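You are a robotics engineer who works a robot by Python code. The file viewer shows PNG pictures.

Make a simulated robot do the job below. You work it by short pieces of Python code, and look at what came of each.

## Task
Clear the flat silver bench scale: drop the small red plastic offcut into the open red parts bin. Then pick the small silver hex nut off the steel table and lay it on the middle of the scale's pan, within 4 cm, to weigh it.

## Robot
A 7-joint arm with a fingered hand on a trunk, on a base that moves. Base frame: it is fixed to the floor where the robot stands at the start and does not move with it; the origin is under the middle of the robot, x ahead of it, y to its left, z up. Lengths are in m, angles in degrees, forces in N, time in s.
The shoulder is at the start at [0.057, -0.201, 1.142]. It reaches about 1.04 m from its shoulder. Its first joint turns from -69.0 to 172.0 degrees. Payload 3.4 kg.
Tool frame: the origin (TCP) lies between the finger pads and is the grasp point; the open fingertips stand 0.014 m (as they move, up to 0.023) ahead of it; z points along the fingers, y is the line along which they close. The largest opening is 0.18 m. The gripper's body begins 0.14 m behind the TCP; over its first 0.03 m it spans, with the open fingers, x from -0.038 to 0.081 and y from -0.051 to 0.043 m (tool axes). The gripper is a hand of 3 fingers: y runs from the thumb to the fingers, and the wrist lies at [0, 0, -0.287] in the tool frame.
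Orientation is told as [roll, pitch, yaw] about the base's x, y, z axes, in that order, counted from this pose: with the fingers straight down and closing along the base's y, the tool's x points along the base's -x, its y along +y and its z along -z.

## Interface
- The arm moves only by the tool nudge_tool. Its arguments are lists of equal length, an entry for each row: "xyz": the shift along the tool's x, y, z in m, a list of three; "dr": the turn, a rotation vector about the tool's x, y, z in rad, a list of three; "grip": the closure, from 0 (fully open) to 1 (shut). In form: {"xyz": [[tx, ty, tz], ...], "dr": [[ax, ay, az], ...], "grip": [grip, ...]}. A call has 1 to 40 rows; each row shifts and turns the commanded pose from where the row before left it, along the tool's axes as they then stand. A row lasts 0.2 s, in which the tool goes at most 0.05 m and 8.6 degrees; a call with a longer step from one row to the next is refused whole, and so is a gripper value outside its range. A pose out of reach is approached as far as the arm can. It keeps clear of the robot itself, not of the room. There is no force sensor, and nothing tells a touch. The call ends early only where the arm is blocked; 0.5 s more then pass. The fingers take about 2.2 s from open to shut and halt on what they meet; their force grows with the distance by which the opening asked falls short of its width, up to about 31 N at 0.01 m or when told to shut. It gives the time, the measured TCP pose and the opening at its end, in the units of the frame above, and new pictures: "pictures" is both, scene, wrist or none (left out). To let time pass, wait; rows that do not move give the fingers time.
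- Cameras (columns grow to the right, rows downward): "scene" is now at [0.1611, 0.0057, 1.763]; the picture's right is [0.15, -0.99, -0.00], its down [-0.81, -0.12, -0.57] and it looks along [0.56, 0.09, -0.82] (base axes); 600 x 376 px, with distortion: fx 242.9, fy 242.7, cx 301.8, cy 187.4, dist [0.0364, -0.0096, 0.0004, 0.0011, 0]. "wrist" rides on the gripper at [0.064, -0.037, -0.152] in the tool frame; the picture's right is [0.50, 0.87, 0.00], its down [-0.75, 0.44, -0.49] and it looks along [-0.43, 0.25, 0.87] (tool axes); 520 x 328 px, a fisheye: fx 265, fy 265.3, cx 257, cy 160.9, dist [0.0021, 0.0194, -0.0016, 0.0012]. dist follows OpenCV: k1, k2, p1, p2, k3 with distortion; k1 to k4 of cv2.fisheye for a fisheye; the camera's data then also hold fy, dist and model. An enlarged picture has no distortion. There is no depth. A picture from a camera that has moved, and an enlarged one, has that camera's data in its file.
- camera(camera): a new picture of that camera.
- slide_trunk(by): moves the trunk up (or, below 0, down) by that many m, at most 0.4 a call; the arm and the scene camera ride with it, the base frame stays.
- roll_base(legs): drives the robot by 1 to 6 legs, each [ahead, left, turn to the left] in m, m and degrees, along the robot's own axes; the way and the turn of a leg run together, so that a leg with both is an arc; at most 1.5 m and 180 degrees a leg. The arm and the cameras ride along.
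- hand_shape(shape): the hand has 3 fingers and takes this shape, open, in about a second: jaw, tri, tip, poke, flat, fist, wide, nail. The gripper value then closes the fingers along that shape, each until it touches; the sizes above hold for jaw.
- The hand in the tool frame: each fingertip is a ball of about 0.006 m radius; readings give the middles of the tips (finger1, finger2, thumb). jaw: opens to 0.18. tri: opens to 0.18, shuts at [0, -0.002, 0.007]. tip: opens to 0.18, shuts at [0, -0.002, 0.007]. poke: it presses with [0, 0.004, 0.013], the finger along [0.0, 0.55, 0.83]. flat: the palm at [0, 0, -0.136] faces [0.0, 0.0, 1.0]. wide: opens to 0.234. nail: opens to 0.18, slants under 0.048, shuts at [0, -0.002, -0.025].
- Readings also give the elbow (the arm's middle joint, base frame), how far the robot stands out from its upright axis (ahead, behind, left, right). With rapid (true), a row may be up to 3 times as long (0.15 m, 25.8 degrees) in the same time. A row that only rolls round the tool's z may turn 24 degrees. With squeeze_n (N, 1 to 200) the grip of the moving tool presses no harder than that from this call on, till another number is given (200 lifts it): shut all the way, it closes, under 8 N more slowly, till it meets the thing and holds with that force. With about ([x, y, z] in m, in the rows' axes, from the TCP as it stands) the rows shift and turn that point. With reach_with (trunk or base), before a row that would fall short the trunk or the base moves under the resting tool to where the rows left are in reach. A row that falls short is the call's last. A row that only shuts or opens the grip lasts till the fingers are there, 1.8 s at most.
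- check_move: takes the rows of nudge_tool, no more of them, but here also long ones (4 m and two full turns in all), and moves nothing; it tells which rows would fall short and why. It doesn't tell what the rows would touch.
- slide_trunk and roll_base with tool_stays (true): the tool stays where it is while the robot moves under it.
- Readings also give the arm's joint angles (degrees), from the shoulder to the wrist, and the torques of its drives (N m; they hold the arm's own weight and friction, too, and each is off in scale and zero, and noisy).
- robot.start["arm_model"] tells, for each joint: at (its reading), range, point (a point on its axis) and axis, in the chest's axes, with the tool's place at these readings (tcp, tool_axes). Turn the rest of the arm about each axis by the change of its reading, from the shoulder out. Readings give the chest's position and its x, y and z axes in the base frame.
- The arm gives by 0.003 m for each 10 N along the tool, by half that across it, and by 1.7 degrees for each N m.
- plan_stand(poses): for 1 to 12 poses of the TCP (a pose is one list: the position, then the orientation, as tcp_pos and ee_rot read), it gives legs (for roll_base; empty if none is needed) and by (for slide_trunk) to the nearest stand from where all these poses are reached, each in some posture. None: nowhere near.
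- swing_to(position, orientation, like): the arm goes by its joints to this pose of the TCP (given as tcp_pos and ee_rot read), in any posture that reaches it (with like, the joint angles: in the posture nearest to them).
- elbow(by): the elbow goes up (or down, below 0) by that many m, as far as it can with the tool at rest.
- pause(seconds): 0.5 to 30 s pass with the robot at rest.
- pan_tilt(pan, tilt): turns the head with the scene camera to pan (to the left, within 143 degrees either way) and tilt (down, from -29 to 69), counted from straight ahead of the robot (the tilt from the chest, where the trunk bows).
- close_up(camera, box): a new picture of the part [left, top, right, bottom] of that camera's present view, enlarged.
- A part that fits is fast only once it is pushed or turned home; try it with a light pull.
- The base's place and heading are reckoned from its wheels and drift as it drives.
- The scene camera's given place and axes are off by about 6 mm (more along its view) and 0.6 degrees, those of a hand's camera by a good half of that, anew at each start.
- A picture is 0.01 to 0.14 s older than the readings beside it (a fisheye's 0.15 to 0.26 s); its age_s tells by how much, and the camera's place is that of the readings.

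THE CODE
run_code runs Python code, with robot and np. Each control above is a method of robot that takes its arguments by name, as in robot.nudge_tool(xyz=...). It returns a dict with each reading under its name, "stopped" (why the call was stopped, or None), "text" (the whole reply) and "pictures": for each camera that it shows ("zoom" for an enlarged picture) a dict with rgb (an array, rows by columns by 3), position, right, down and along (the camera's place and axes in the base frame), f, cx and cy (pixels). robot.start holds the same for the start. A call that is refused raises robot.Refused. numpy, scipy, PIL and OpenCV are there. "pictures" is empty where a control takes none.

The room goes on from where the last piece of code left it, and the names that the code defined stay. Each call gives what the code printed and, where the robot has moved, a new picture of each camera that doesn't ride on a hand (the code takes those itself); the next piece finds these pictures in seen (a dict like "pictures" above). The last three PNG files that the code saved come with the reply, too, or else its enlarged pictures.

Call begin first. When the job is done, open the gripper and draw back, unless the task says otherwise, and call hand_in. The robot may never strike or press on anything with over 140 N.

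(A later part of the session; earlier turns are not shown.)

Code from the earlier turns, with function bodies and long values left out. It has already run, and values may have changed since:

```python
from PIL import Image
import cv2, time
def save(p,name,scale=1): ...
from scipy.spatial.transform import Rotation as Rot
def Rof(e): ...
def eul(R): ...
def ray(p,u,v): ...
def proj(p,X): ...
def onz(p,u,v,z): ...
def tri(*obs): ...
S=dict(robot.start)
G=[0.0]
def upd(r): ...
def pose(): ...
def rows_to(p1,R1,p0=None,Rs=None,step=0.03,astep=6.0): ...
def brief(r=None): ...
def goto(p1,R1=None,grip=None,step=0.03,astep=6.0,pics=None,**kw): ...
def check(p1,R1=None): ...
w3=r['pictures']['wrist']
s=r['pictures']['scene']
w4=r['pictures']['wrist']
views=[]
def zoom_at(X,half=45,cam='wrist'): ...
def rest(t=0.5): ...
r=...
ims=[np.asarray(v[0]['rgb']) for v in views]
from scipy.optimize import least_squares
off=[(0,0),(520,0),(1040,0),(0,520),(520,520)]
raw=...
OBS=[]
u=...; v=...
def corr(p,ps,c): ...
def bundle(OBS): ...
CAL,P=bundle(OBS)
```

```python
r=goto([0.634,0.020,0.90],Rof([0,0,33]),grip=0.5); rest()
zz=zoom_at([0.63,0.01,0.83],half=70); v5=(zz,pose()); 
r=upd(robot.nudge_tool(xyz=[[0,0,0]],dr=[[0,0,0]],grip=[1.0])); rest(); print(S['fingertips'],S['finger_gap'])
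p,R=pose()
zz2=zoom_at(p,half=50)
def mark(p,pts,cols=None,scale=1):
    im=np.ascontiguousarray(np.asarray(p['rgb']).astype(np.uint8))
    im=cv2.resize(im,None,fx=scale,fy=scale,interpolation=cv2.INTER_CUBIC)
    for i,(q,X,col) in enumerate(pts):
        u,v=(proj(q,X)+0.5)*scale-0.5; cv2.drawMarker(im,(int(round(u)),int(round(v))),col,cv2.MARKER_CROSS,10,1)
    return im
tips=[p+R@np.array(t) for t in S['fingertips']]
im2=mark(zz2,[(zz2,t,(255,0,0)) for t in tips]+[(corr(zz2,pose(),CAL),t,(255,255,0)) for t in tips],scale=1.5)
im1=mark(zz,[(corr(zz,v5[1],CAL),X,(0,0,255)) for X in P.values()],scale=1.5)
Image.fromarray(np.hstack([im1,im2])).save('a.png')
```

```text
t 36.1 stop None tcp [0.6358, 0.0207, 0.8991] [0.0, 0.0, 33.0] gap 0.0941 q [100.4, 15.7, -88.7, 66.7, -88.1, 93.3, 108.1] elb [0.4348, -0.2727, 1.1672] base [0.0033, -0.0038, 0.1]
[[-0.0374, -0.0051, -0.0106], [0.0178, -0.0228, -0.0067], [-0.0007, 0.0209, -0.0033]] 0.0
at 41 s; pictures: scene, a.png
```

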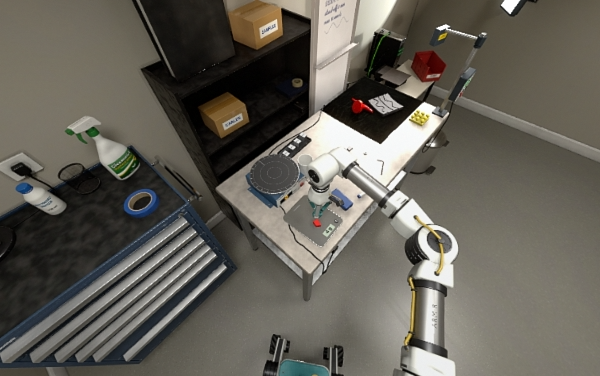

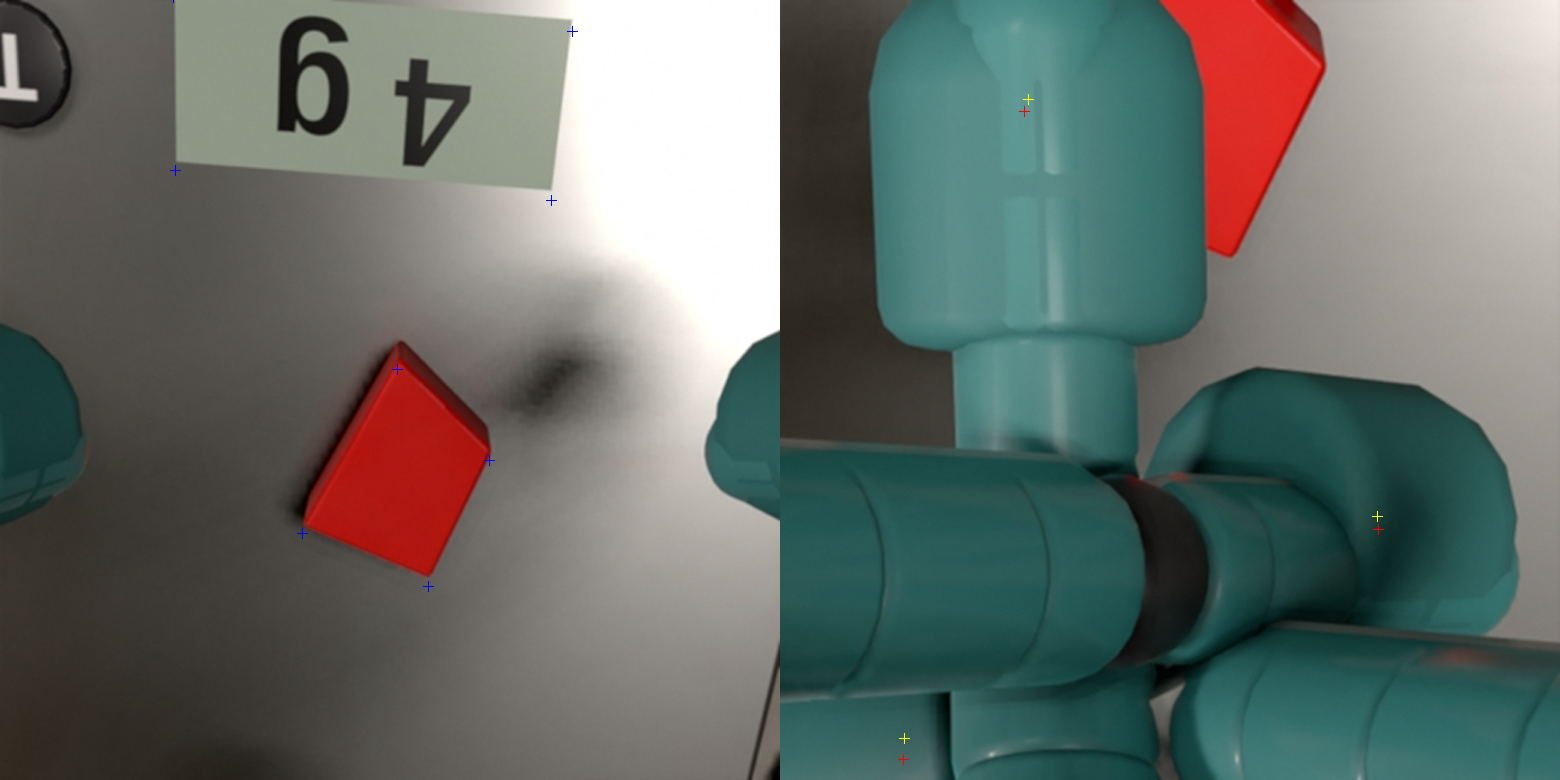

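```python
r=upd(robot.nudge_tool(xyz=[[0,0,0]],dr=[[0,0,0]],grip=[0.5])); G[0]=0.5; rest(); print(S['fingertips'],S['finger_gap'])
for k,(u,v) in dict(D2=(571,19),D3=(552,189),D4=(176,161),c=(398,358),d=(489,452),a=(429,576),b=(304,525)).items():
    OBS.append((v5[0],v5[1],k,(u+.5)/1.5-.5,(v+.5)/1.5-.5))
CAL,P=bundle(OBS)
r=upd(robot.nudge_tool(xyz=[[0,0,0]],dr=[[0,0,0]],grip=[0.8],squeeze_n=5)); G[0]=0.8; rest(); print(S['fingertips'],S['finger_gap'])
p,R=pose()
zz2=zoom_at(p,half=70)
tips=[p+R@np.array(t) for t in S['fingertips']]
im2=mark(zz2,[(zz2,t,(255,0,0)) for t in tips]+[(corr(zz2,pose(),CAL),t,(255,255,0)) for t in tips],scale=2)
Image.fromarray(im2).save('a.png')
```

```text
[[0.0451, 0.0259, 0.0067], [-0.0449, 0.0261, 0.0069], [0.0005, -0.0511, 0.007]] 0.0895
cam [-0.0001  0.0019 -0.0005] [ 0.4433 -0.7656 -0.2997] sd [0.0005 0.0007 0.003 ] [0.139  0.1133 0.0832] rms px 1.7572763832798648
D1 [ 0.6331 -0.0593  0.8224] raw [ 0.6297 -0.0612  0.8187] sd [0.0004 0.0003 0.0032]
D2 [ 0.5812 -0.0285  0.823 ] raw [ 0.5783 -0.03    0.8171] sd [0.0002 0.0003 0.0032]
D3 [ 0.5934 -0.0079  0.8231] raw [ 0.5908 -0.009   0.8169] sd [0.0002 0.0003 0.0032]
D4 [ 0.6451 -0.0386  0.8234] raw [ 0.6434 -0.0405  0.8161] sd [0.0003 0.0003 0.0032]
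a [0.6375 0.0378 0.8378] raw [0.6362 0.0374 0.8309] sd [0.0003 0.0004 0.0032]
b [0.6527 0.0199 0.8369] raw [0.6516 0.0191 0.8298] sd [0.0004 0.0004 0.0032]
c [0.6256 0.0019 0.838 ] raw [0.6239 0.0008 0.8315] sd [0.0003 0.0003 0.0032]
d [0.619  0.0228 0.8357] raw [0.6172 0.0221 0.8291] sd [0.0003 0.0004 0.0032]
[[0.0209, 0.0117, 0.0076], [-0.0211, 0.0119, 0.0071], [0.0004, -0.024, 0.0077]] 0.0344
at 47 s; pictures: scene, a.png
```

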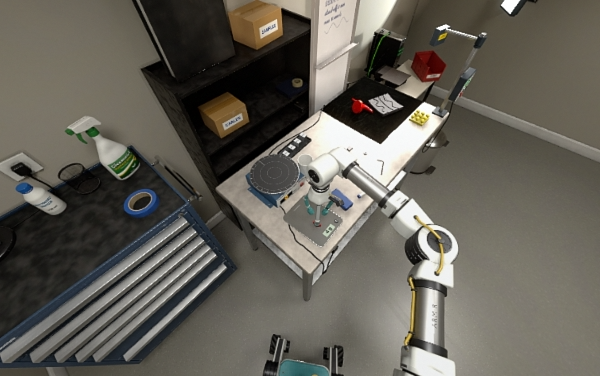

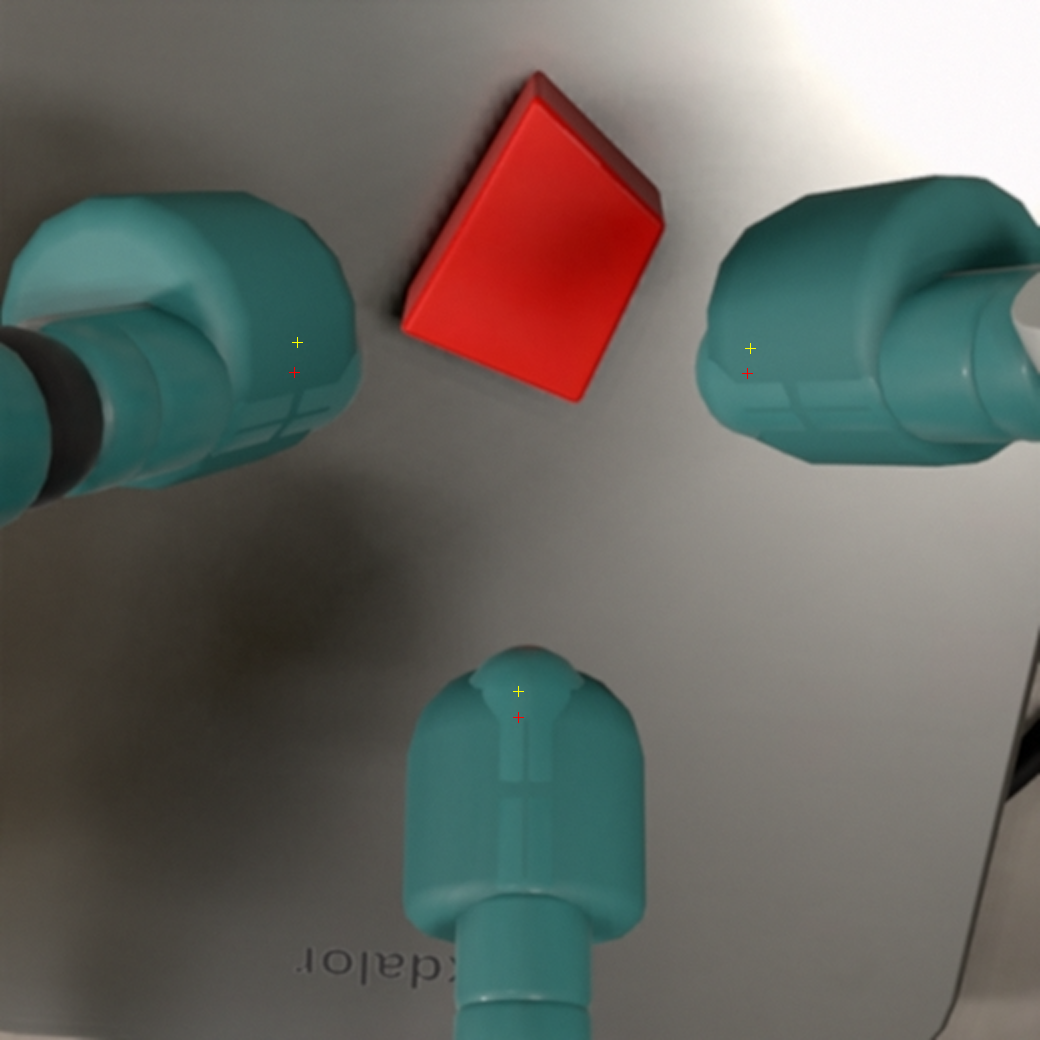

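```python
V={k:(P[k][:2]+tri(*[(o[0],o[3],o[4]) for o in OBS if o[2]==k])[0][:2])/2 for k in 'abcd'}
cen=np.mean(list(V.values()),0)
def solve(yaw):
    A=[];bb=[];info=[]
    for ang,(s,e) in ((yaw-90,'bc'),(yaw+150,'cd'),(yaw+30,'ab')):
        u=np.array([np.cos(np.radians(ang)),np.sin(np.radians(ang))]); t=V[e]-V[s]; L=np.linalg.norm(t); t/=L
        n=np.array([t[1],-t[0]]); n*=np.sign(n@(V[s]-cen))
        A.append([n[0],n[1],n@u]); bb.append(n@V[s]+0.006); info.append((u,t,L,V[s],n))
    x=np.linalg.solve(A,bb)
    print(yaw,x,[(round(((x[:2]+x[2]*u-s)@t)/L,2),round(np.degrees(np.arccos(n@u)))) for u,t,L,s,n in info])
    return x
for y in (28,31,33,36): x=solve(y)
C=solve(32)[:2]; print(cen)
r=upd(robot.nudge_tool(xyz=[[0,0,0]],dr=[[0,0,0]],grip=[0.72])); G[0]=0.72
r=goto([C[0],C[1],0.853],Rof([0,0,32]),step=0.012); rest(); brief(); print(S['fingertips'])
r=robot.camera(camera='wrist'); save(r['pictures']['wrist'],'a.png',2)
r=robot.close_up(camera='scene',box=[290,195,350,245]); save(r['pictures']['zoom'],'b.png',1.5)
```

```text
28 [0.6317 0.023  0.0203] [(np.float64(0.52), 5), (np.float64(1.15), 20), (np.float64(0.07), 18)]
31 [0.632  0.0232 0.0203] [(np.float64(0.48), 2), (np.float64(1.11), 17), (np.float64(0.03), 21)]
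33 [0.6321 0.0234 0.0203] [(np.float64(0.45), 0), (np.float64(1.08), 15), (np.float64(-0.0), 23)]
36 [0.6324 0.0237 0.0204] [(np.float64(0.4), 3), (np.float64(1.04), 12), (np.float64(-0.04), 26)]
32 [0.6321 0.0233 0.0203] [(np.float64(0.46), 1), (np.float64(1.09), 16), (np.float64(0.01), 22)]
[0.633  0.0202]
t 49.0 stop None tcp [0.6323, 0.0247, 0.8538] [0.1, -0.2, 31.9] gap 0.0498 q [96.9, 15.9, -90.1, 68.0, -90.3, 89.6, 110.2] elb [0.4346, -0.2772, 1.1466] base [0.0033, -0.0038, 0.1]
t 49.5 stop None tcp [0.6322, 0.0249, 0.8535] [0.1, -0.2, 31.9] gap 0.0498 q [96.9, 15.9, -90.1, 67.9, -90.2, 89.7, 110.1] elb [0.4374, -0.2782, 1.1469] base [0.0033, -0.0038, 0.1]
[[0.0282, 0.0163, 0.0071], [-0.0273, 0.0159, 0.0082], [0.0003, -0.0306, 0.0077]]
at 49 s; pictures: scene, a.png, b.png
```

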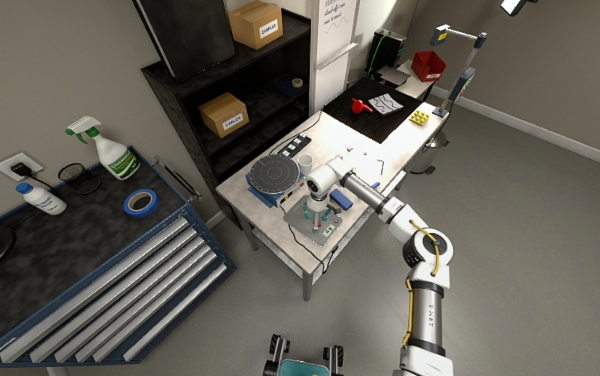

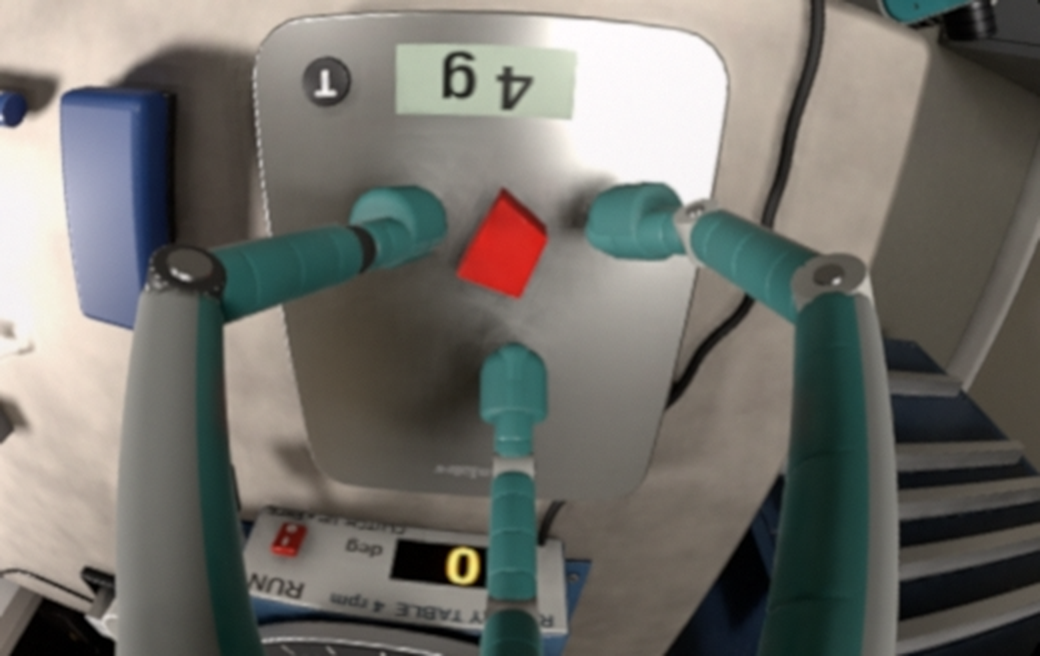

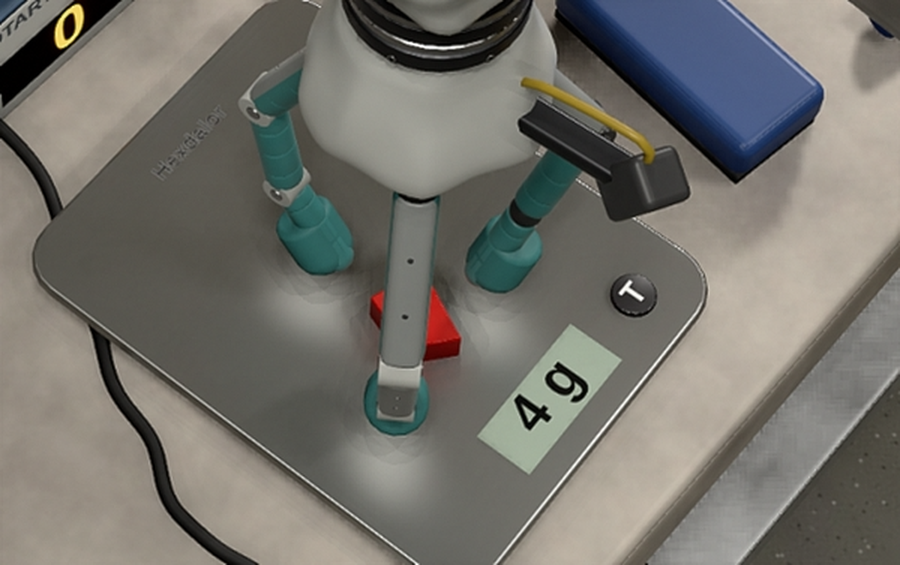

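```python
Cg=np.array([0.6333,0.0213]); Rg=Rof([0,0,32])
ims=[]
for zt in (0.842,0.838,0.835):
    r=goto([Cg[0],Cg[1],zt],Rg,step=0.005); rest(0.6); brief()
    zz=robot.close_up(camera='wrist',box=[160,10,350,200])['pictures']['zoom']; ims.append(zz['rgb'])
Image.fromarray(np.hstack(ims).astype(np.uint8)).save('a.png')
r=robot.close_up(camera='scene',box=[295,202,345,242]); save(r['pictures']['zoom'],'b.png',1.5)
print(S['fingertips'])
```

```text
t 50.7 stop None tcp [0.6338, 0.0207, 0.8426] [0.1, -0.2, 31.9] gap 0.0498 q [96.1, 16.3, -90.4, 68.1, -90.7, 88.9, 109.9] elb [0.4335, -0.2767, 1.1361] base [0.0033, -0.0038, 0.1]
t 51.3 stop None tcp [0.6337, 0.0206, 0.8426] [0.1, -0.2, 31.9] gap 0.0498 q [96.1, 16.3, -90.4, 68.1, -90.7, 88.9, 109.9] elb [0.4335, -0.2767, 1.1361] base [0.0033, -0.0038, 0.1]
t 51.9 stop None tcp [0.6314, 0.0217, 0.8381] [-0.3, 0.1, 32.0] gap 0.0498 q [95.9, 15.9, -90.7, 67.8, -91.0, 88.8, 110.0] elb [0.435, -0.2762, 1.1386] base [0.0033, -0.0038, 0.1]
t 52.5 stop None tcp [0.6313, 0.0218, 0.8379] [-0.3, 0.1, 32.0] gap 0.0498 q [95.9, 15.9, -90.7, 67.9, -91.0, 88.8, 110.0] elb [0.435, -0.2762, 1.1386] base [0.0033, -0.0038, 0.1]
t 53.1 stop None tcp [0.6351, 0.0212, 0.8351] [0.4, 0.3, 32.0] gap 0.0498 q [95.4, 15.9, -90.6, 66.8, -90.7, 88.7, 109.0] elb [0.4334, -0.2759, 1.1345] base [0.0033, -0.0038, 0.1]
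t 53.7 stop None tcp [0.6349, 0.0212, 0.8351] [0.4, 0.3, 32.0] gap 0.0498 q [95.4, 15.9, -90.6, 66.8, -90.6, 88.7, 109.0] elb [0.4334, -0.2759, 1.1345] base [0.0033, -0.0038, 0.1]
[[0.0282, 0.0163, 0.0071], [-0.0273, 0.0159, 0.0082], [0.0003, -0.0306, 0.0077]]
at 54 s; pictures: scene, a.png, b.png
```

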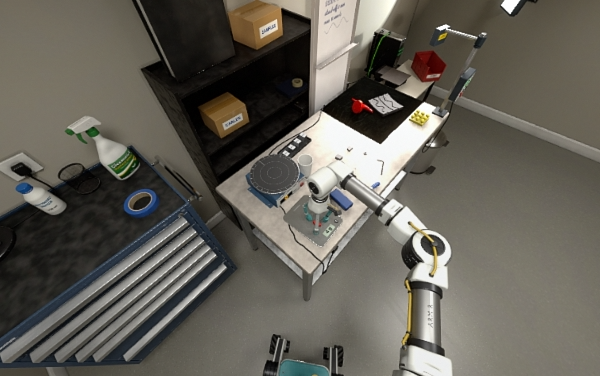

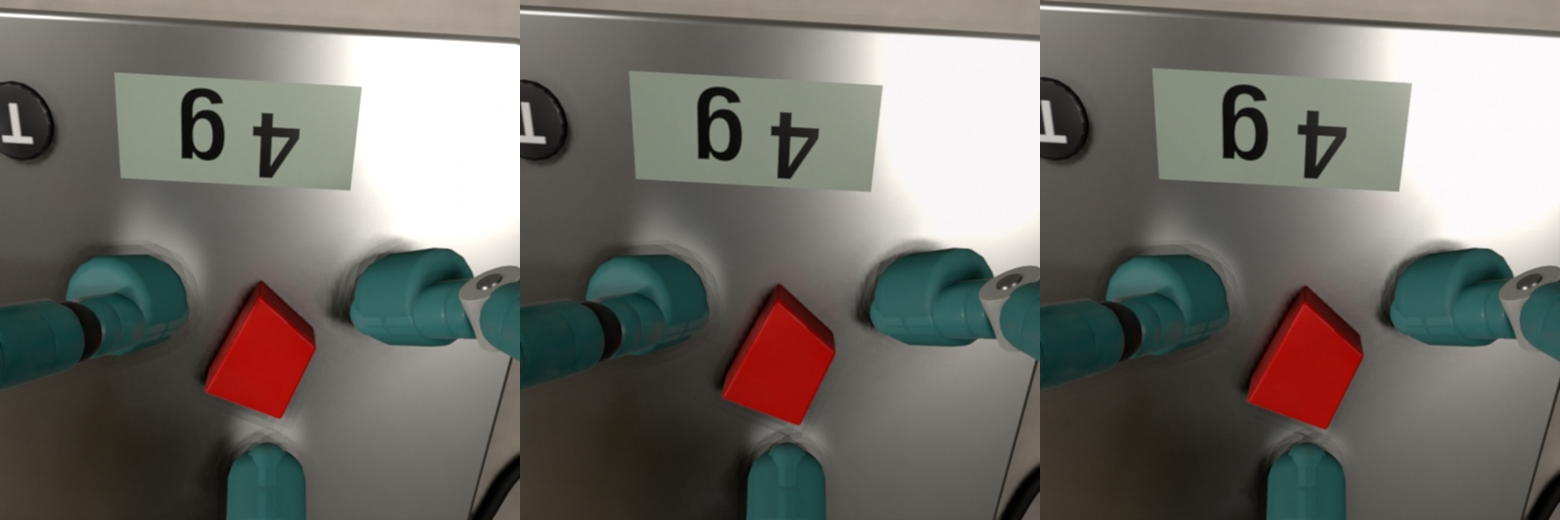

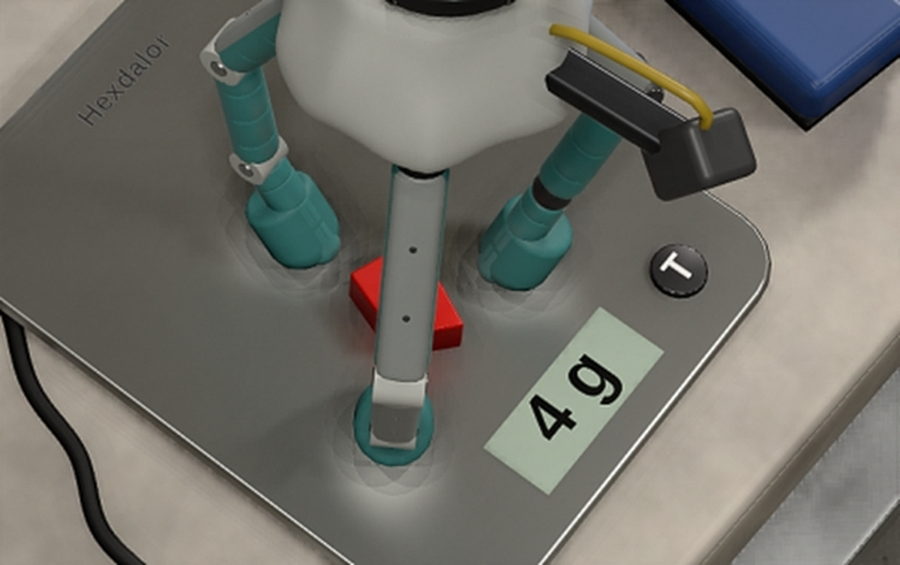

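```python
def shift(d,grip=None,n=1,**kw):
    if grip is not None: G[0]=grip
    R=pose()[1]; v=(R.T@np.array(d,float)/n).tolist()
    r=upd(robot.nudge_tool(xyz=[v]*n,dr=[[0,0,0]]*n,grip=[G[0]]*n,**kw)); brief(r); return r
def wz(box=[160,10,350,200]): return robot.close_up(camera='wrist',box=box)['pictures']['zoom']
ims=[]
shift([-0.001,0,-0.002]); rest(); print(S['fingertips']); ims.append(wz()['rgb'])
Image.fromarray(np.hstack(ims).astype(np.uint8)).save('a.png')
```

```text
t 54.5 stop None tcp [0.6332, 0.0204, 0.832] [0.4, 0.3, 32.0] gap 0.0494 q [95.3, 15.9, -90.6, 66.9, -90.7, 88.5, 109.0] elb [0.4359, -0.2754, 1.1342] base [0.0033, -0.0038, 0.1]
[[0.0282, 0.0163, 0.0071], [-0.0277, 0.0155, 0.007], [0.0003, -0.0306, 0.0077]]
at 55 s; pictures: scene, a.png
```

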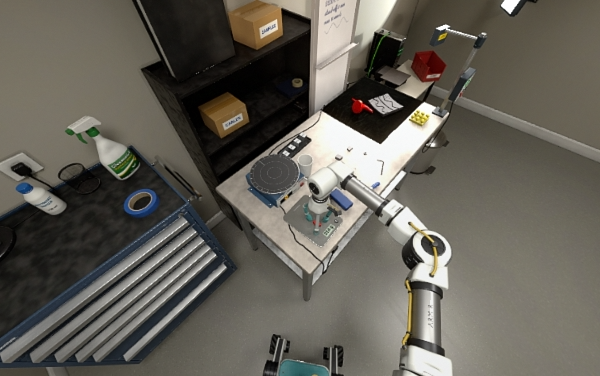

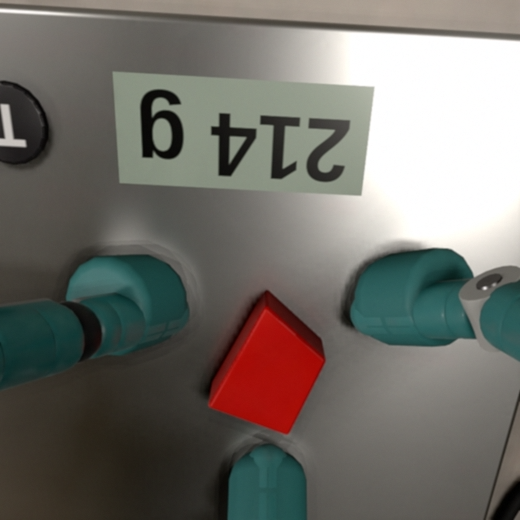

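```python
ims=[]
shift([0,0.0005,0.002]); rest(); print(S['fingertips']); ims.append(wz()['rgb'])
shift([0,0,0],grip=1.0,squeeze_n=6); rest(1.0); brief(); print(S['fingertips']); ims.append(wz()['rgb'])
Image.fromarray(np.hstack(ims).astype(np.uint8)).save('a.png')
r=robot.close_up(camera='scene',box=[295,202,345,242]); save(r['pictures']['zoom'],'b.png',1.5)
```

```text
t 56.1 stop None tcp [0.634, 0.0207, 0.8355] [0.5, 0.3, 31.9] gap 0.0499 q [95.4, 15.9, -90.6, 66.9, -90.6, 88.7, 109.1] elb [0.4337, -0.2778, 1.1369] base [0.0033, -0.0038, 0.1]
[[0.0282, 0.0163, 0.0071], [-0.0277, 0.0155, 0.007], [0.0003, -0.0306, 0.0077]]
t 58.5 stop None tcp [0.634, 0.0208, 0.8356] [0.5, 0.3, 31.9] gap 0.0237 q [95.5, 15.9, -90.5, 66.9, -90.6, 88.7, 109.1] elb [0.4337, -0.2778, 1.1369] base [0.0033, -0.0038, 0.1]
t 59.5 stop None tcp [0.634, 0.0208, 0.8356] [0.5, 0.3, 31.9] gap 0.0238 q [95.5, 15.9, -90.5, 66.9, -90.6, 88.7, 109.1] elb [0.4337, -0.2778, 1.1369] base [0.0033, -0.0038, 0.1]
[[0.0172, 0.009, 0.0068], [-0.017, 0.0099, 0.0069], [-0.0005, -0.0155, 0.0068]]
at 60 s; pictures: scene, a.png, b.png
```

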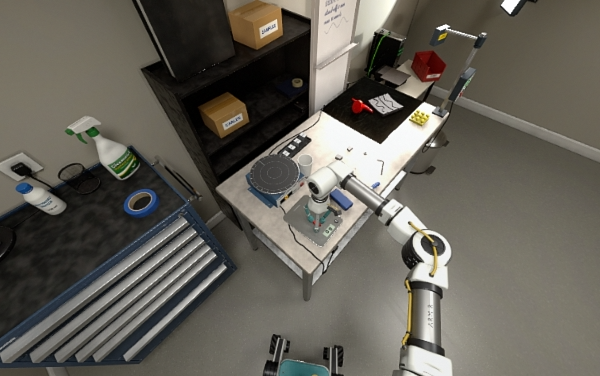

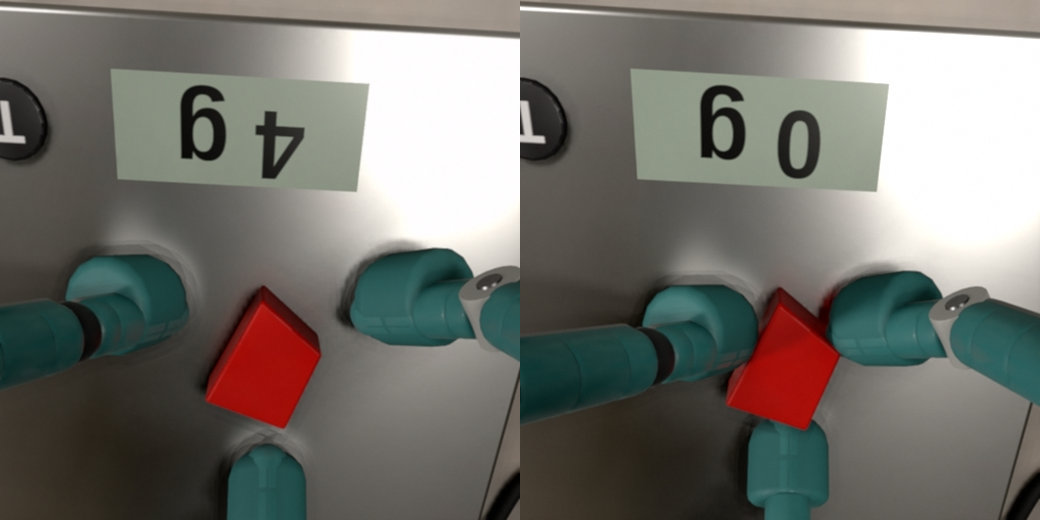

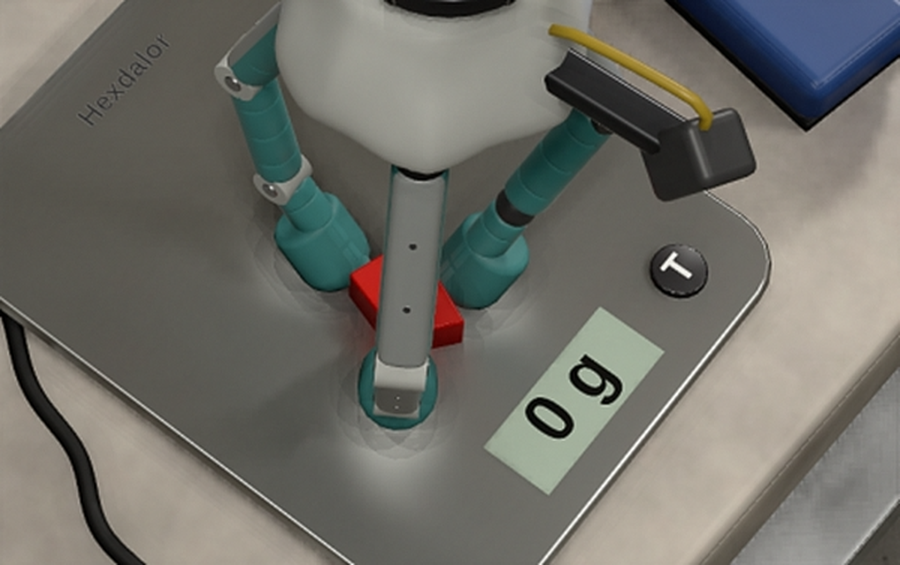

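```python
ims=[]
shift([0,0,0.024],n=4); rest(1.0); print(S['fingertips']); ims.append(wz()['rgb'])
shift([0,0,0.12],n=8); rest(2.0); print(S['fingertips']); ims.append(wz()['rgb'])
Image.fromarray(np.hstack(ims).astype(np.uint8)).save('a.png')
r=robot.close_up(camera='scene',box=[280,185,360,255]); zs=r['pictures']['zoom']; save(zs,'b.png',1.5)
r=robot.camera(camera='wrist'); wS=(r['pictures']['wrist'],pose()); save(wS[0],'c.png',2)
```

```text
t 60.8 stop None tcp [0.6355, 0.021, 0.8597] [0.5, 0.3, 31.9] gap 0.0238 q [97.2, 15.9, -89.7, 66.9, -89.6, 90.6, 109.1] elb [0.4369, -0.2768, 1.1471] base [0.0033, -0.0038, 0.1]
[[0.0162, 0.0095, 0.0076], [-0.017, 0.0099, 0.0069], [-0.0005, -0.0155, 0.0068]]
t 63.9 stop None tcp [0.6324, 0.0198, 0.9805] [0.5, 0.3, 31.9] gap 0.0239 q [105.9, 14.6, -85.7, 63.7, -84.7, 99.8, 108.0] elb [0.4319, -0.2692, 1.2072] base [0.0033, -0.0038, 0.1]
[[0.0165, 0.0102, 0.0073], [-0.017, 0.0113, 0.0065], [-0.0001, -0.0162, 0.0069]]
at 66 s; pictures: scene, a.png, b.png, c.png
```

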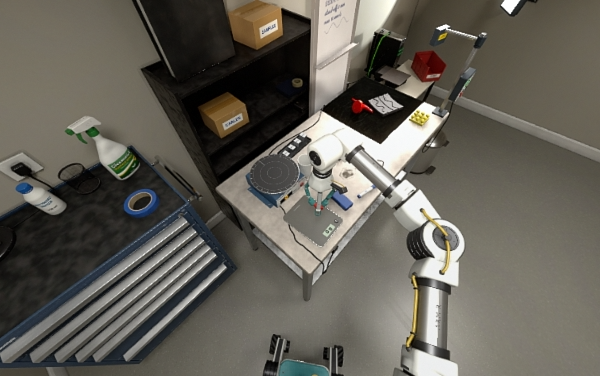

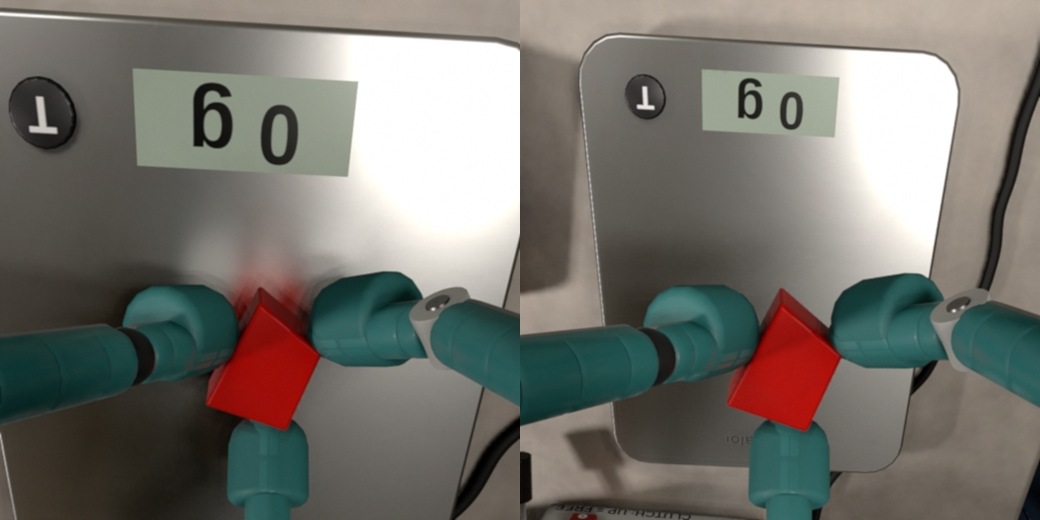

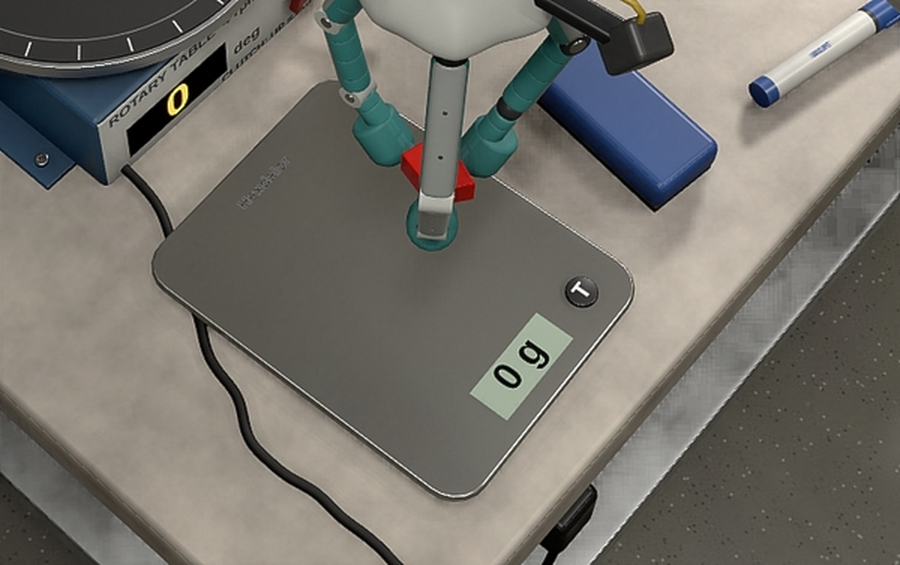

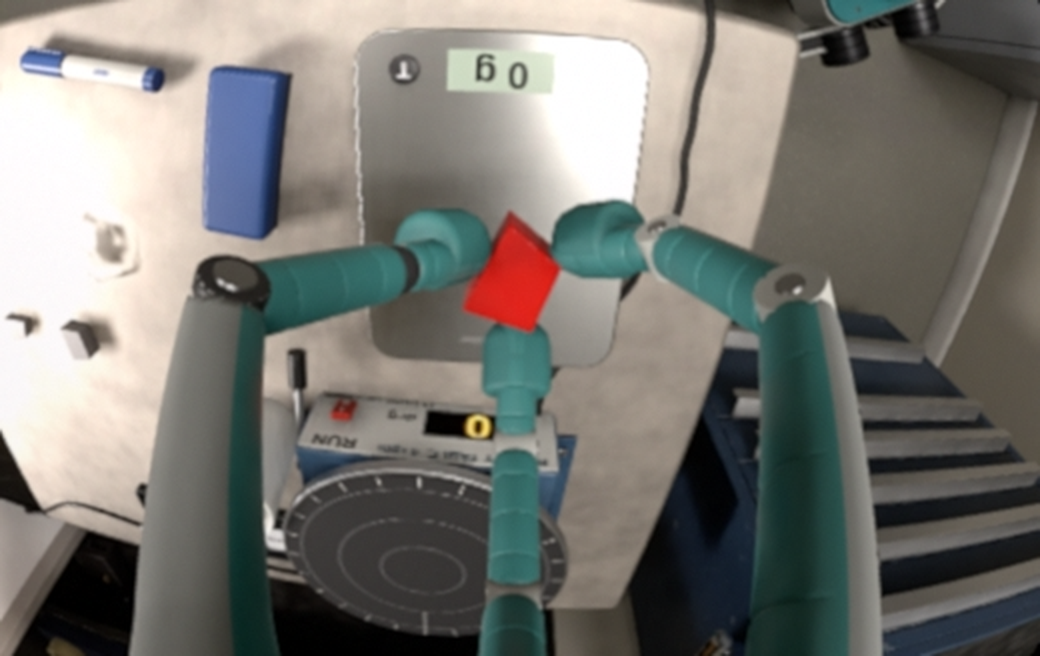

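```python
looks={}
for pan,tilt in [(-35,40),(-80,50),(-135,55),(100,55),(0,69)]:
    r=upd(robot.pan_tilt(pan=pan,tilt=tilt)); rest(); looks[pan]=robot.camera(camera='scene')['pictures']['scene']
save(looks[-35],'a.png',2)
Image.fromarray(np.vstack([np.hstack([looks[-80]['rgb'],looks[-135]['rgb']]),np.hstack([looks[100]['rgb'],looks[0]['rgb']])]).astype(np.uint8)).save('b.png')
print(S['stands out'])
```

```text
[0.737, 0.269, 0.249, 0.346]
at 79 s; pictures: scene, a.png, b.png
```

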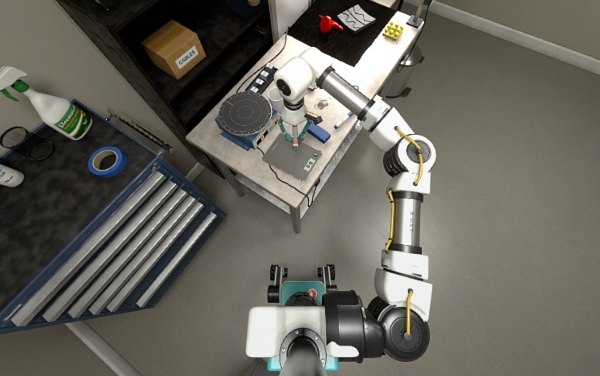

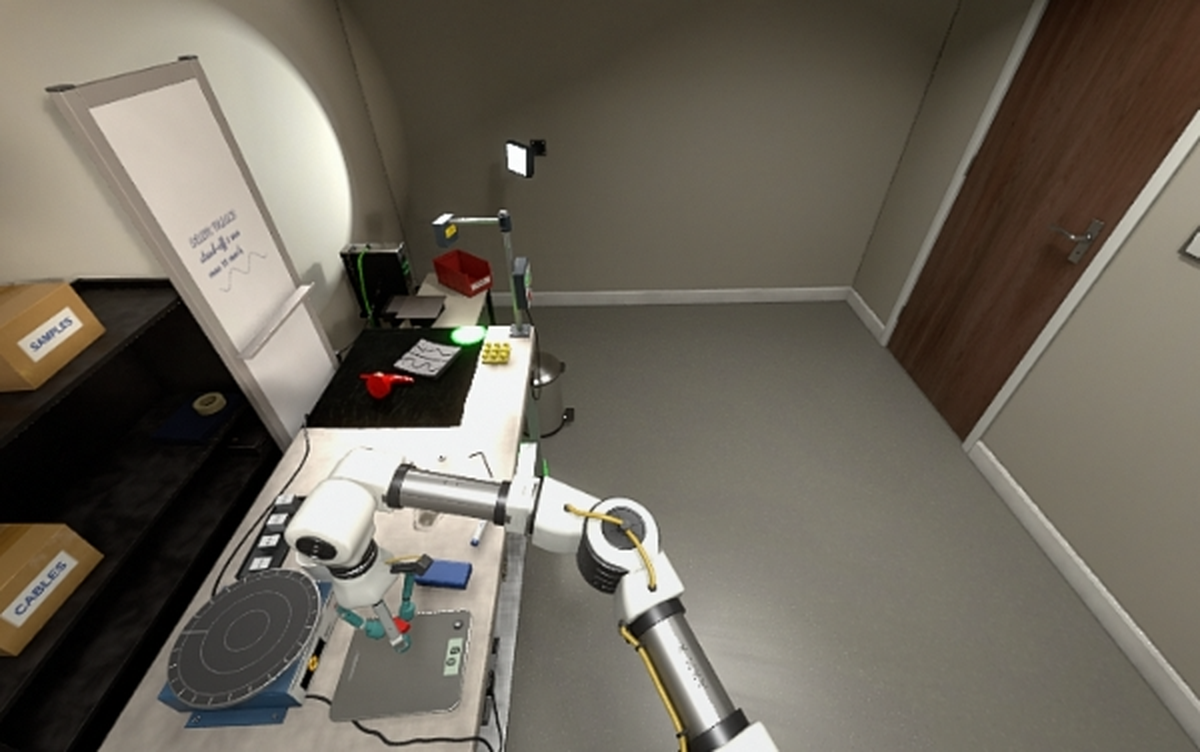

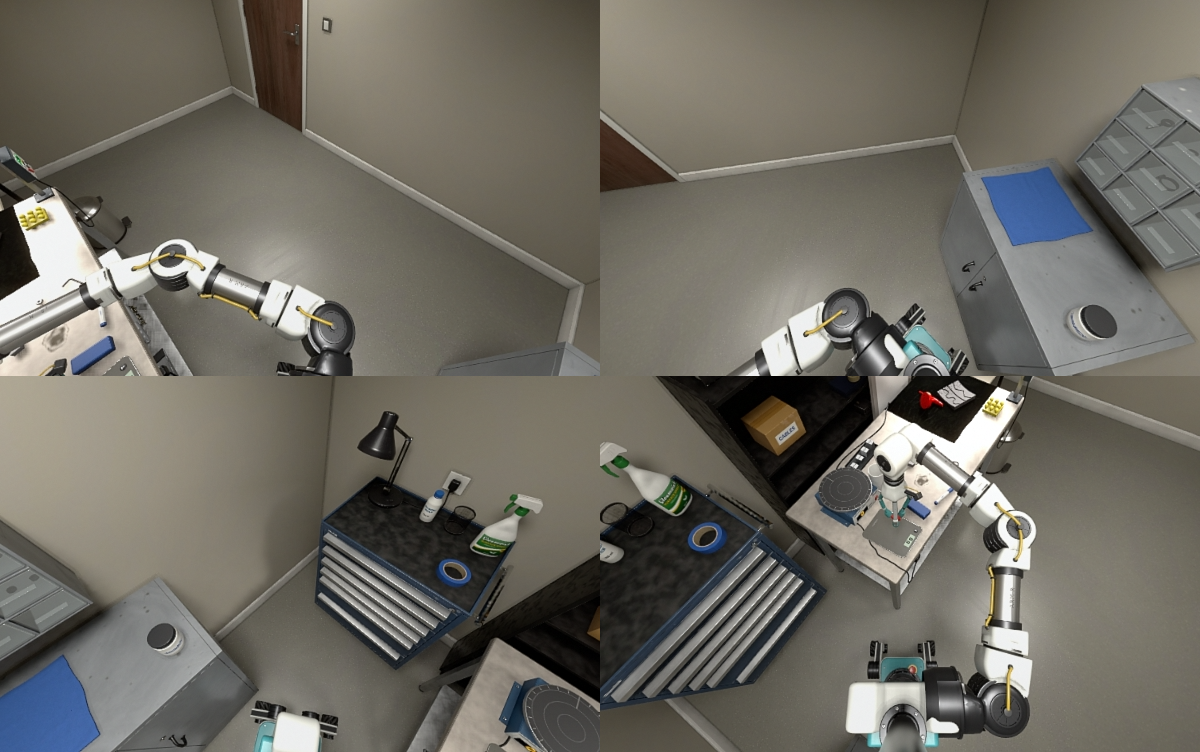

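```python
TH=np.radians(-34.5); eu=np.array([np.cos(TH),np.sin(TH)]); ev=np.array([-np.sin(TH),np.cos(TH)])
def uv(X): return np.array([X[:2]@eu,X[:2]@ev])
def show(n,X): print(n,np.round(X,3),'uv',np.round(uv(np.array(X)),3))
L=looks[-35]
for n,(u,v,z) in dict(wallcorner=(848,300,0),farwall=(540,306,0),door=(965,450,0),rwall=(1160,750,0),pedal=(574,420,0.02),canbase=(545,437,0),tabFR=(533,327,0.80),tabedge=(478,740,0.80),tabedge2=(518,440,0.8),postbase=(520,330,0.81)).items(): show(n,onz(L,u/2,v/2,z))
L=looks[-135]
for n,(u,v,z) in dict(cab1=(940-600,250,0),cab2=(975-600,360,0),corner=(955-600,143,0),cabtop1=(965-600,172,0.8),cabtop2=(1050-600,368,0.8)).items(): show(n,onz(L,u,v,z))
show('cabtop',tri((looks[-135],1050-600,368),(looks[100],221,651-376))[0])
L=looks[100]
for n,(u,v,z) in dict(cab=(257,689-376,0),blue1=(397,669-376,0),blue2=(316,601-376,0)).items(): show(n,onz(L,u,v,z))
L=looks[0]
for n,(u,v,z) in dict(leg=(897-600,609-376,0),wheelL=(873-600,641-376,0.05),wheelR=(933-600,641-376,0.05)).items(): show(n,onz(L,u,v,z))
show('bin',np.array([1.93,-0.6,0.75])); show('nut',np.array([1.09,-0.185,0.8])); show('scale',np.array([0.655,0.04,0.8]))
upd(robot.pan_tilt(pan=-25,tilt=35)); rest()
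r=robot.camera(camera='scene'); sA=r['pictures']['scene']; u,v=proj(sA,[1.85,-0.65,0.75])
r=robot.close_up(camera='scene',box=[u-70,v-70,u+70,v+70]); zA=r['pictures']['zoom']; save(zA,'a.png',2)
r=robot.close_up(camera='scene',box=[u-30,v-30,u+45,v+20]); zA2=r['pictures']['zoom']; save(zA2,'b.png',2)
```

```text
wallcorner [ 1.582 -3.099  0.   ] uv [ 3.059 -1.658]
farwall [ 2.734 -1.324  0.   ] uv [3.003 0.457]
door [ 0.458 -2.354  0.   ] uv [ 1.71 -1.68]
rwall [-0.431 -1.626  0.   ] uv [ 0.566 -1.584]
pedal [ 1.664 -0.924  0.02 ] uv [1.895 0.181]
canbase [ 1.664 -0.754  0.   ] uv [1.799 0.321]
tabFR [ 1.474 -0.668  0.8  ] uv [1.593 0.284]
tabedge [ 0.468 -0.019  0.8  ] uv [0.397 0.249]
tabedge2 [ 1.022 -0.376  0.8  ] uv [1.056 0.269]
postbase [ 1.47  -0.616  0.81 ] uv [1.56  0.325]
cab1 [-0.647 -0.32   0.   ] uv [-0.352 -0.63 ]
cab2 [-0.281  0.248  0.   ] uv [-0.372  0.046]
corner [-1.623 -0.938  0.   ] uv [-0.806 -1.692]
cabtop1 [-0.746 -0.376  0.8  ] uv [-0.402 -0.732]
cabtop2 [-0.291  0.285  0.8  ] uv [-0.401  0.07 ]
cabtop [-0.276  0.272  0.835] uv [-0.382  0.067]
cab [-0.265  0.264  0.   ] uv [-0.368  0.067]
blue1 [0.631 0.547 0.   ] uv [0.21  0.808]
blue2 [0.024 0.951 0.   ] uv [-0.519  0.797]
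leg [0.461 0.034 0.   ] uv [0.36  0.289]
wheelL [0.24  0.192 0.05 ] uv [0.089 0.294]
wheelR [ 0.24  -0.207  0.05 ] uv [ 0.315 -0.035]
bin [ 1.93 -0.6   0.75] uv [1.93  0.599]
nut [ 1.09  -0.185  0.8  ] uv [1.003 0.465]
scale [0.655 0.04  0.8  ] uv [0.517 0.404]
at 81 s; pictures: scene, a.png, b.png
```

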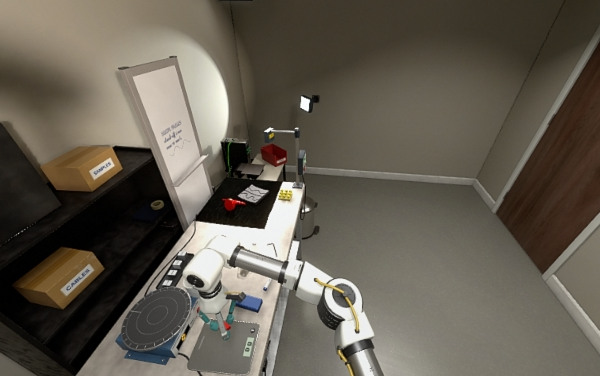

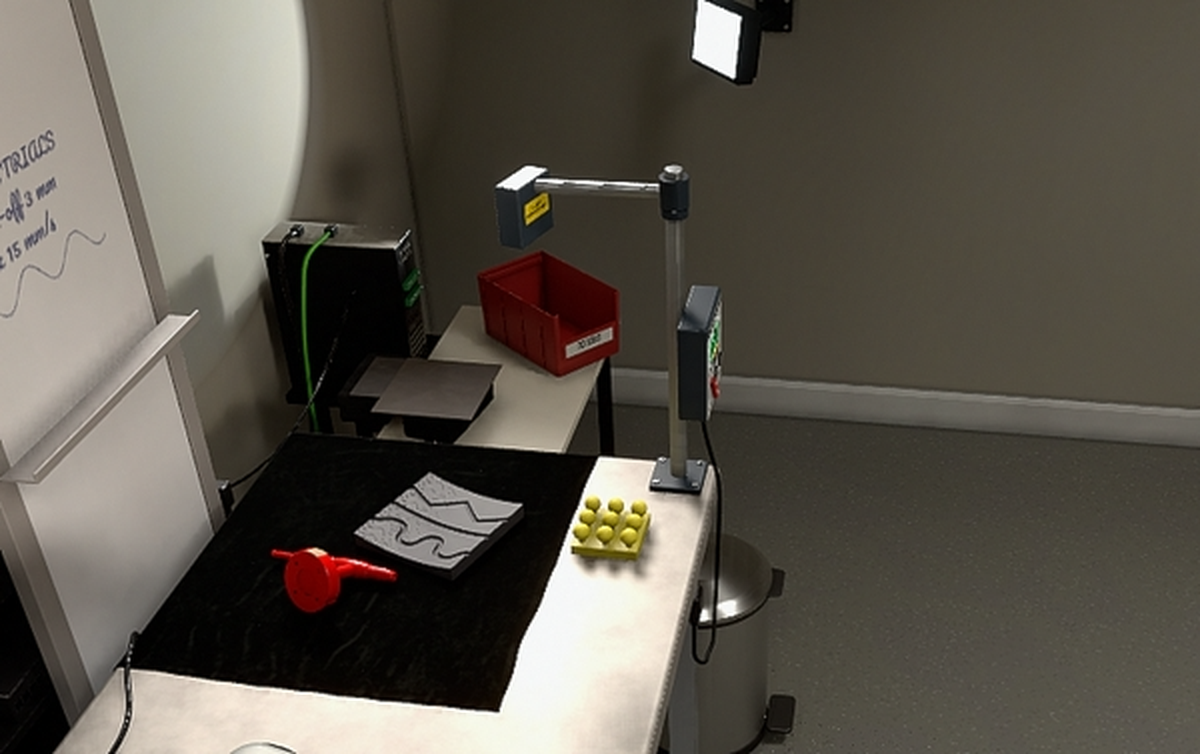

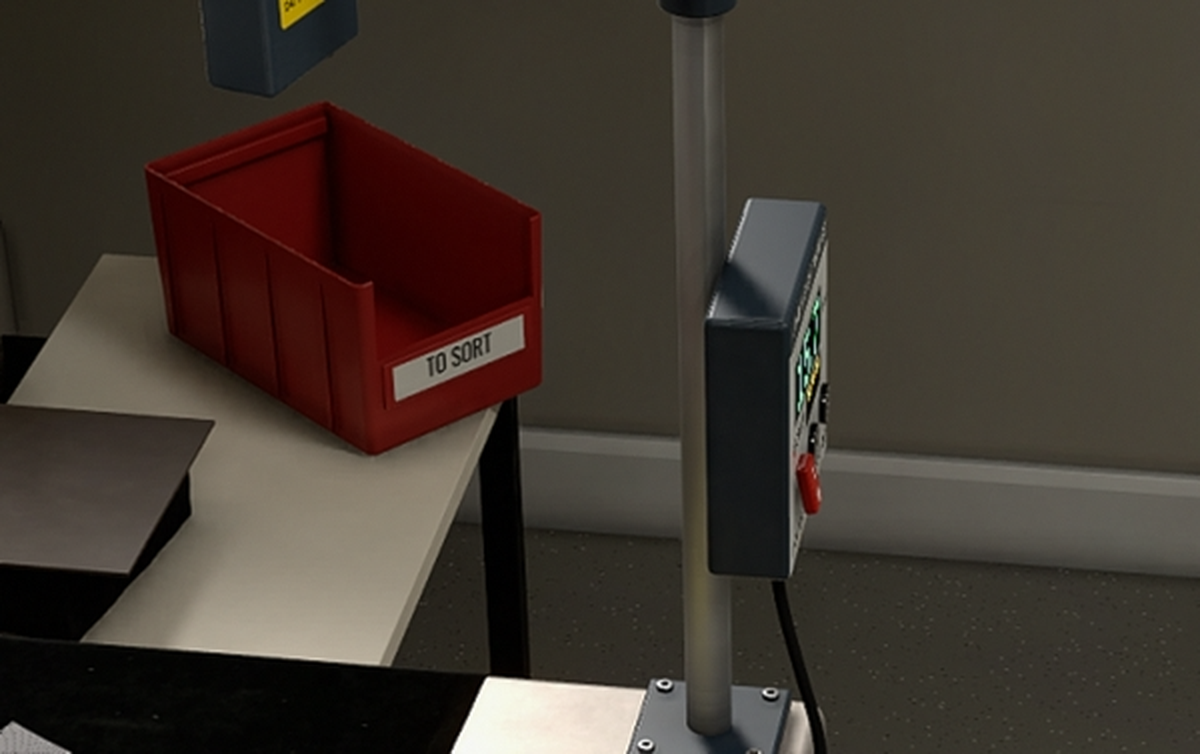

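```python
def base(): return np.array(S['robot x, y, heading'],float)
def leg_to(u,v,head=None):
    b=base(); tgt=u*eu+v*ev; h=np.radians(b[2]); d=tgt-b[:2]
    return [float(d[0]*np.cos(h)+d[1]*np.sin(h)),float(-d[0]*np.sin(h)+d[1]*np.cos(h)),0.0 if head is None else float(head-b[2])]
lg=leg_to(0.15,-0.45); print(lg)
r=upd(robot.roll_base(legs=[lg])); print(r['text']); print(uv(base()))
save(wz(),'a.png')
```

```text
[-0.13535259271975275, -0.45178217380258606, 0.0]
clock: 84.7
tcp_pos: [0.4968, -0.4231, 0.9789]
ee_rot: [-0.3, 0.3, 31.9]
finger_gap: 0.0236
shape: tip
fingertips: [[0.0165, 0.0102, 0.0073], [-0.017, 0.0113, 0.0065], [-0.0001, -0.0159, 0.0068]]
joint angles: [106.1, 14.2, -85.9, 63.8, -85.0, 99.7, 108.3]
joint torques: [31.64, 1.38, 6.97, -1.71, 0.91, 0.31, -0.42]
elbow: [0.2951, -0.7145, 1.2067]
trunk travel left (down, up): [-0.253, 0.289]
robot x, y, heading: [-0.1348, -0.4515, -0.3]
stands out: [0.736, 0.288, 0.265, 0.337]
chest position: [-0.095, -0.447, 1.1468]
chest axes: [[0.9922, -0.003, -0.1245], [0.0027, 1.0, -0.0027], [0.1245, 0.0023, 0.9922]]
head pan, tilt: [-24.9, 35.0]
[ 0.1446 -0.4484]
at 85 s; pictures: scene, a.png
```

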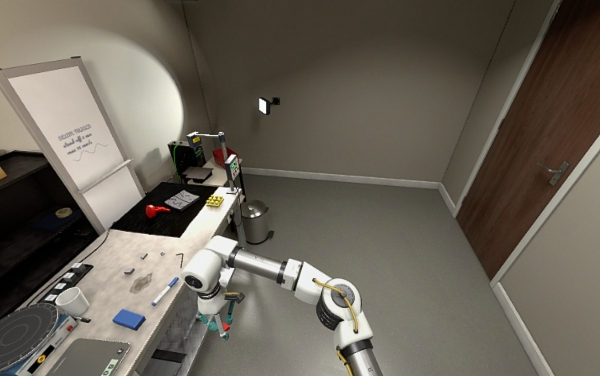

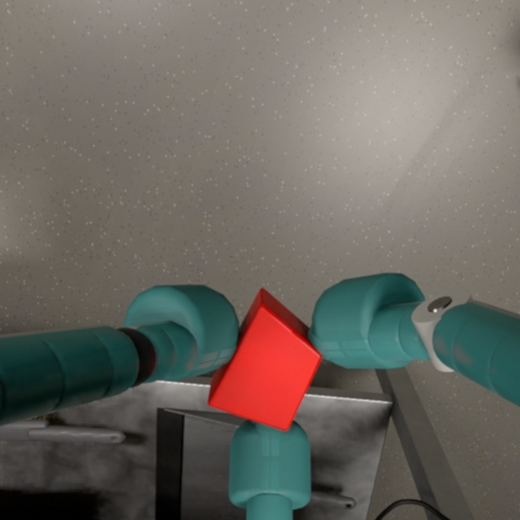

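```python
sB=seen['scene']
show('lamp',tri((sB,264,105),(sA,305,103))[0])
lg=leg_to(1.45,-0.55); print(lg)
r=upd(robot.roll_base(legs=[lg])); brief(r); print(uv(base()))
upd(robot.pan_tilt(pan=15,tilt=45)); rest()
sC=robot.camera(camera='scene')['pictures']['scene']; save(sC,'a.png',2)
save(wz(),'b.png')
```

```text
lamp [ 2.771 -1.294  0.957] uv [3.017 0.503]
[1.02255508940451, -0.8177155948624097, 0.0]
t 91.5 stop None tcp [1.5315, -1.2718, 0.9786] [0.2, 0.0, 30.9] gap 0.0235 q [106.0, 14.6, -85.8, 64.0, -84.9, 99.6, 108.3] elb [1.3248, -1.5558, 1.2086] base [0.8975, -1.2799, -1.0]
[ 1.4646 -0.5464]
at 93 s; pictures: scene, a.png, b.png
```

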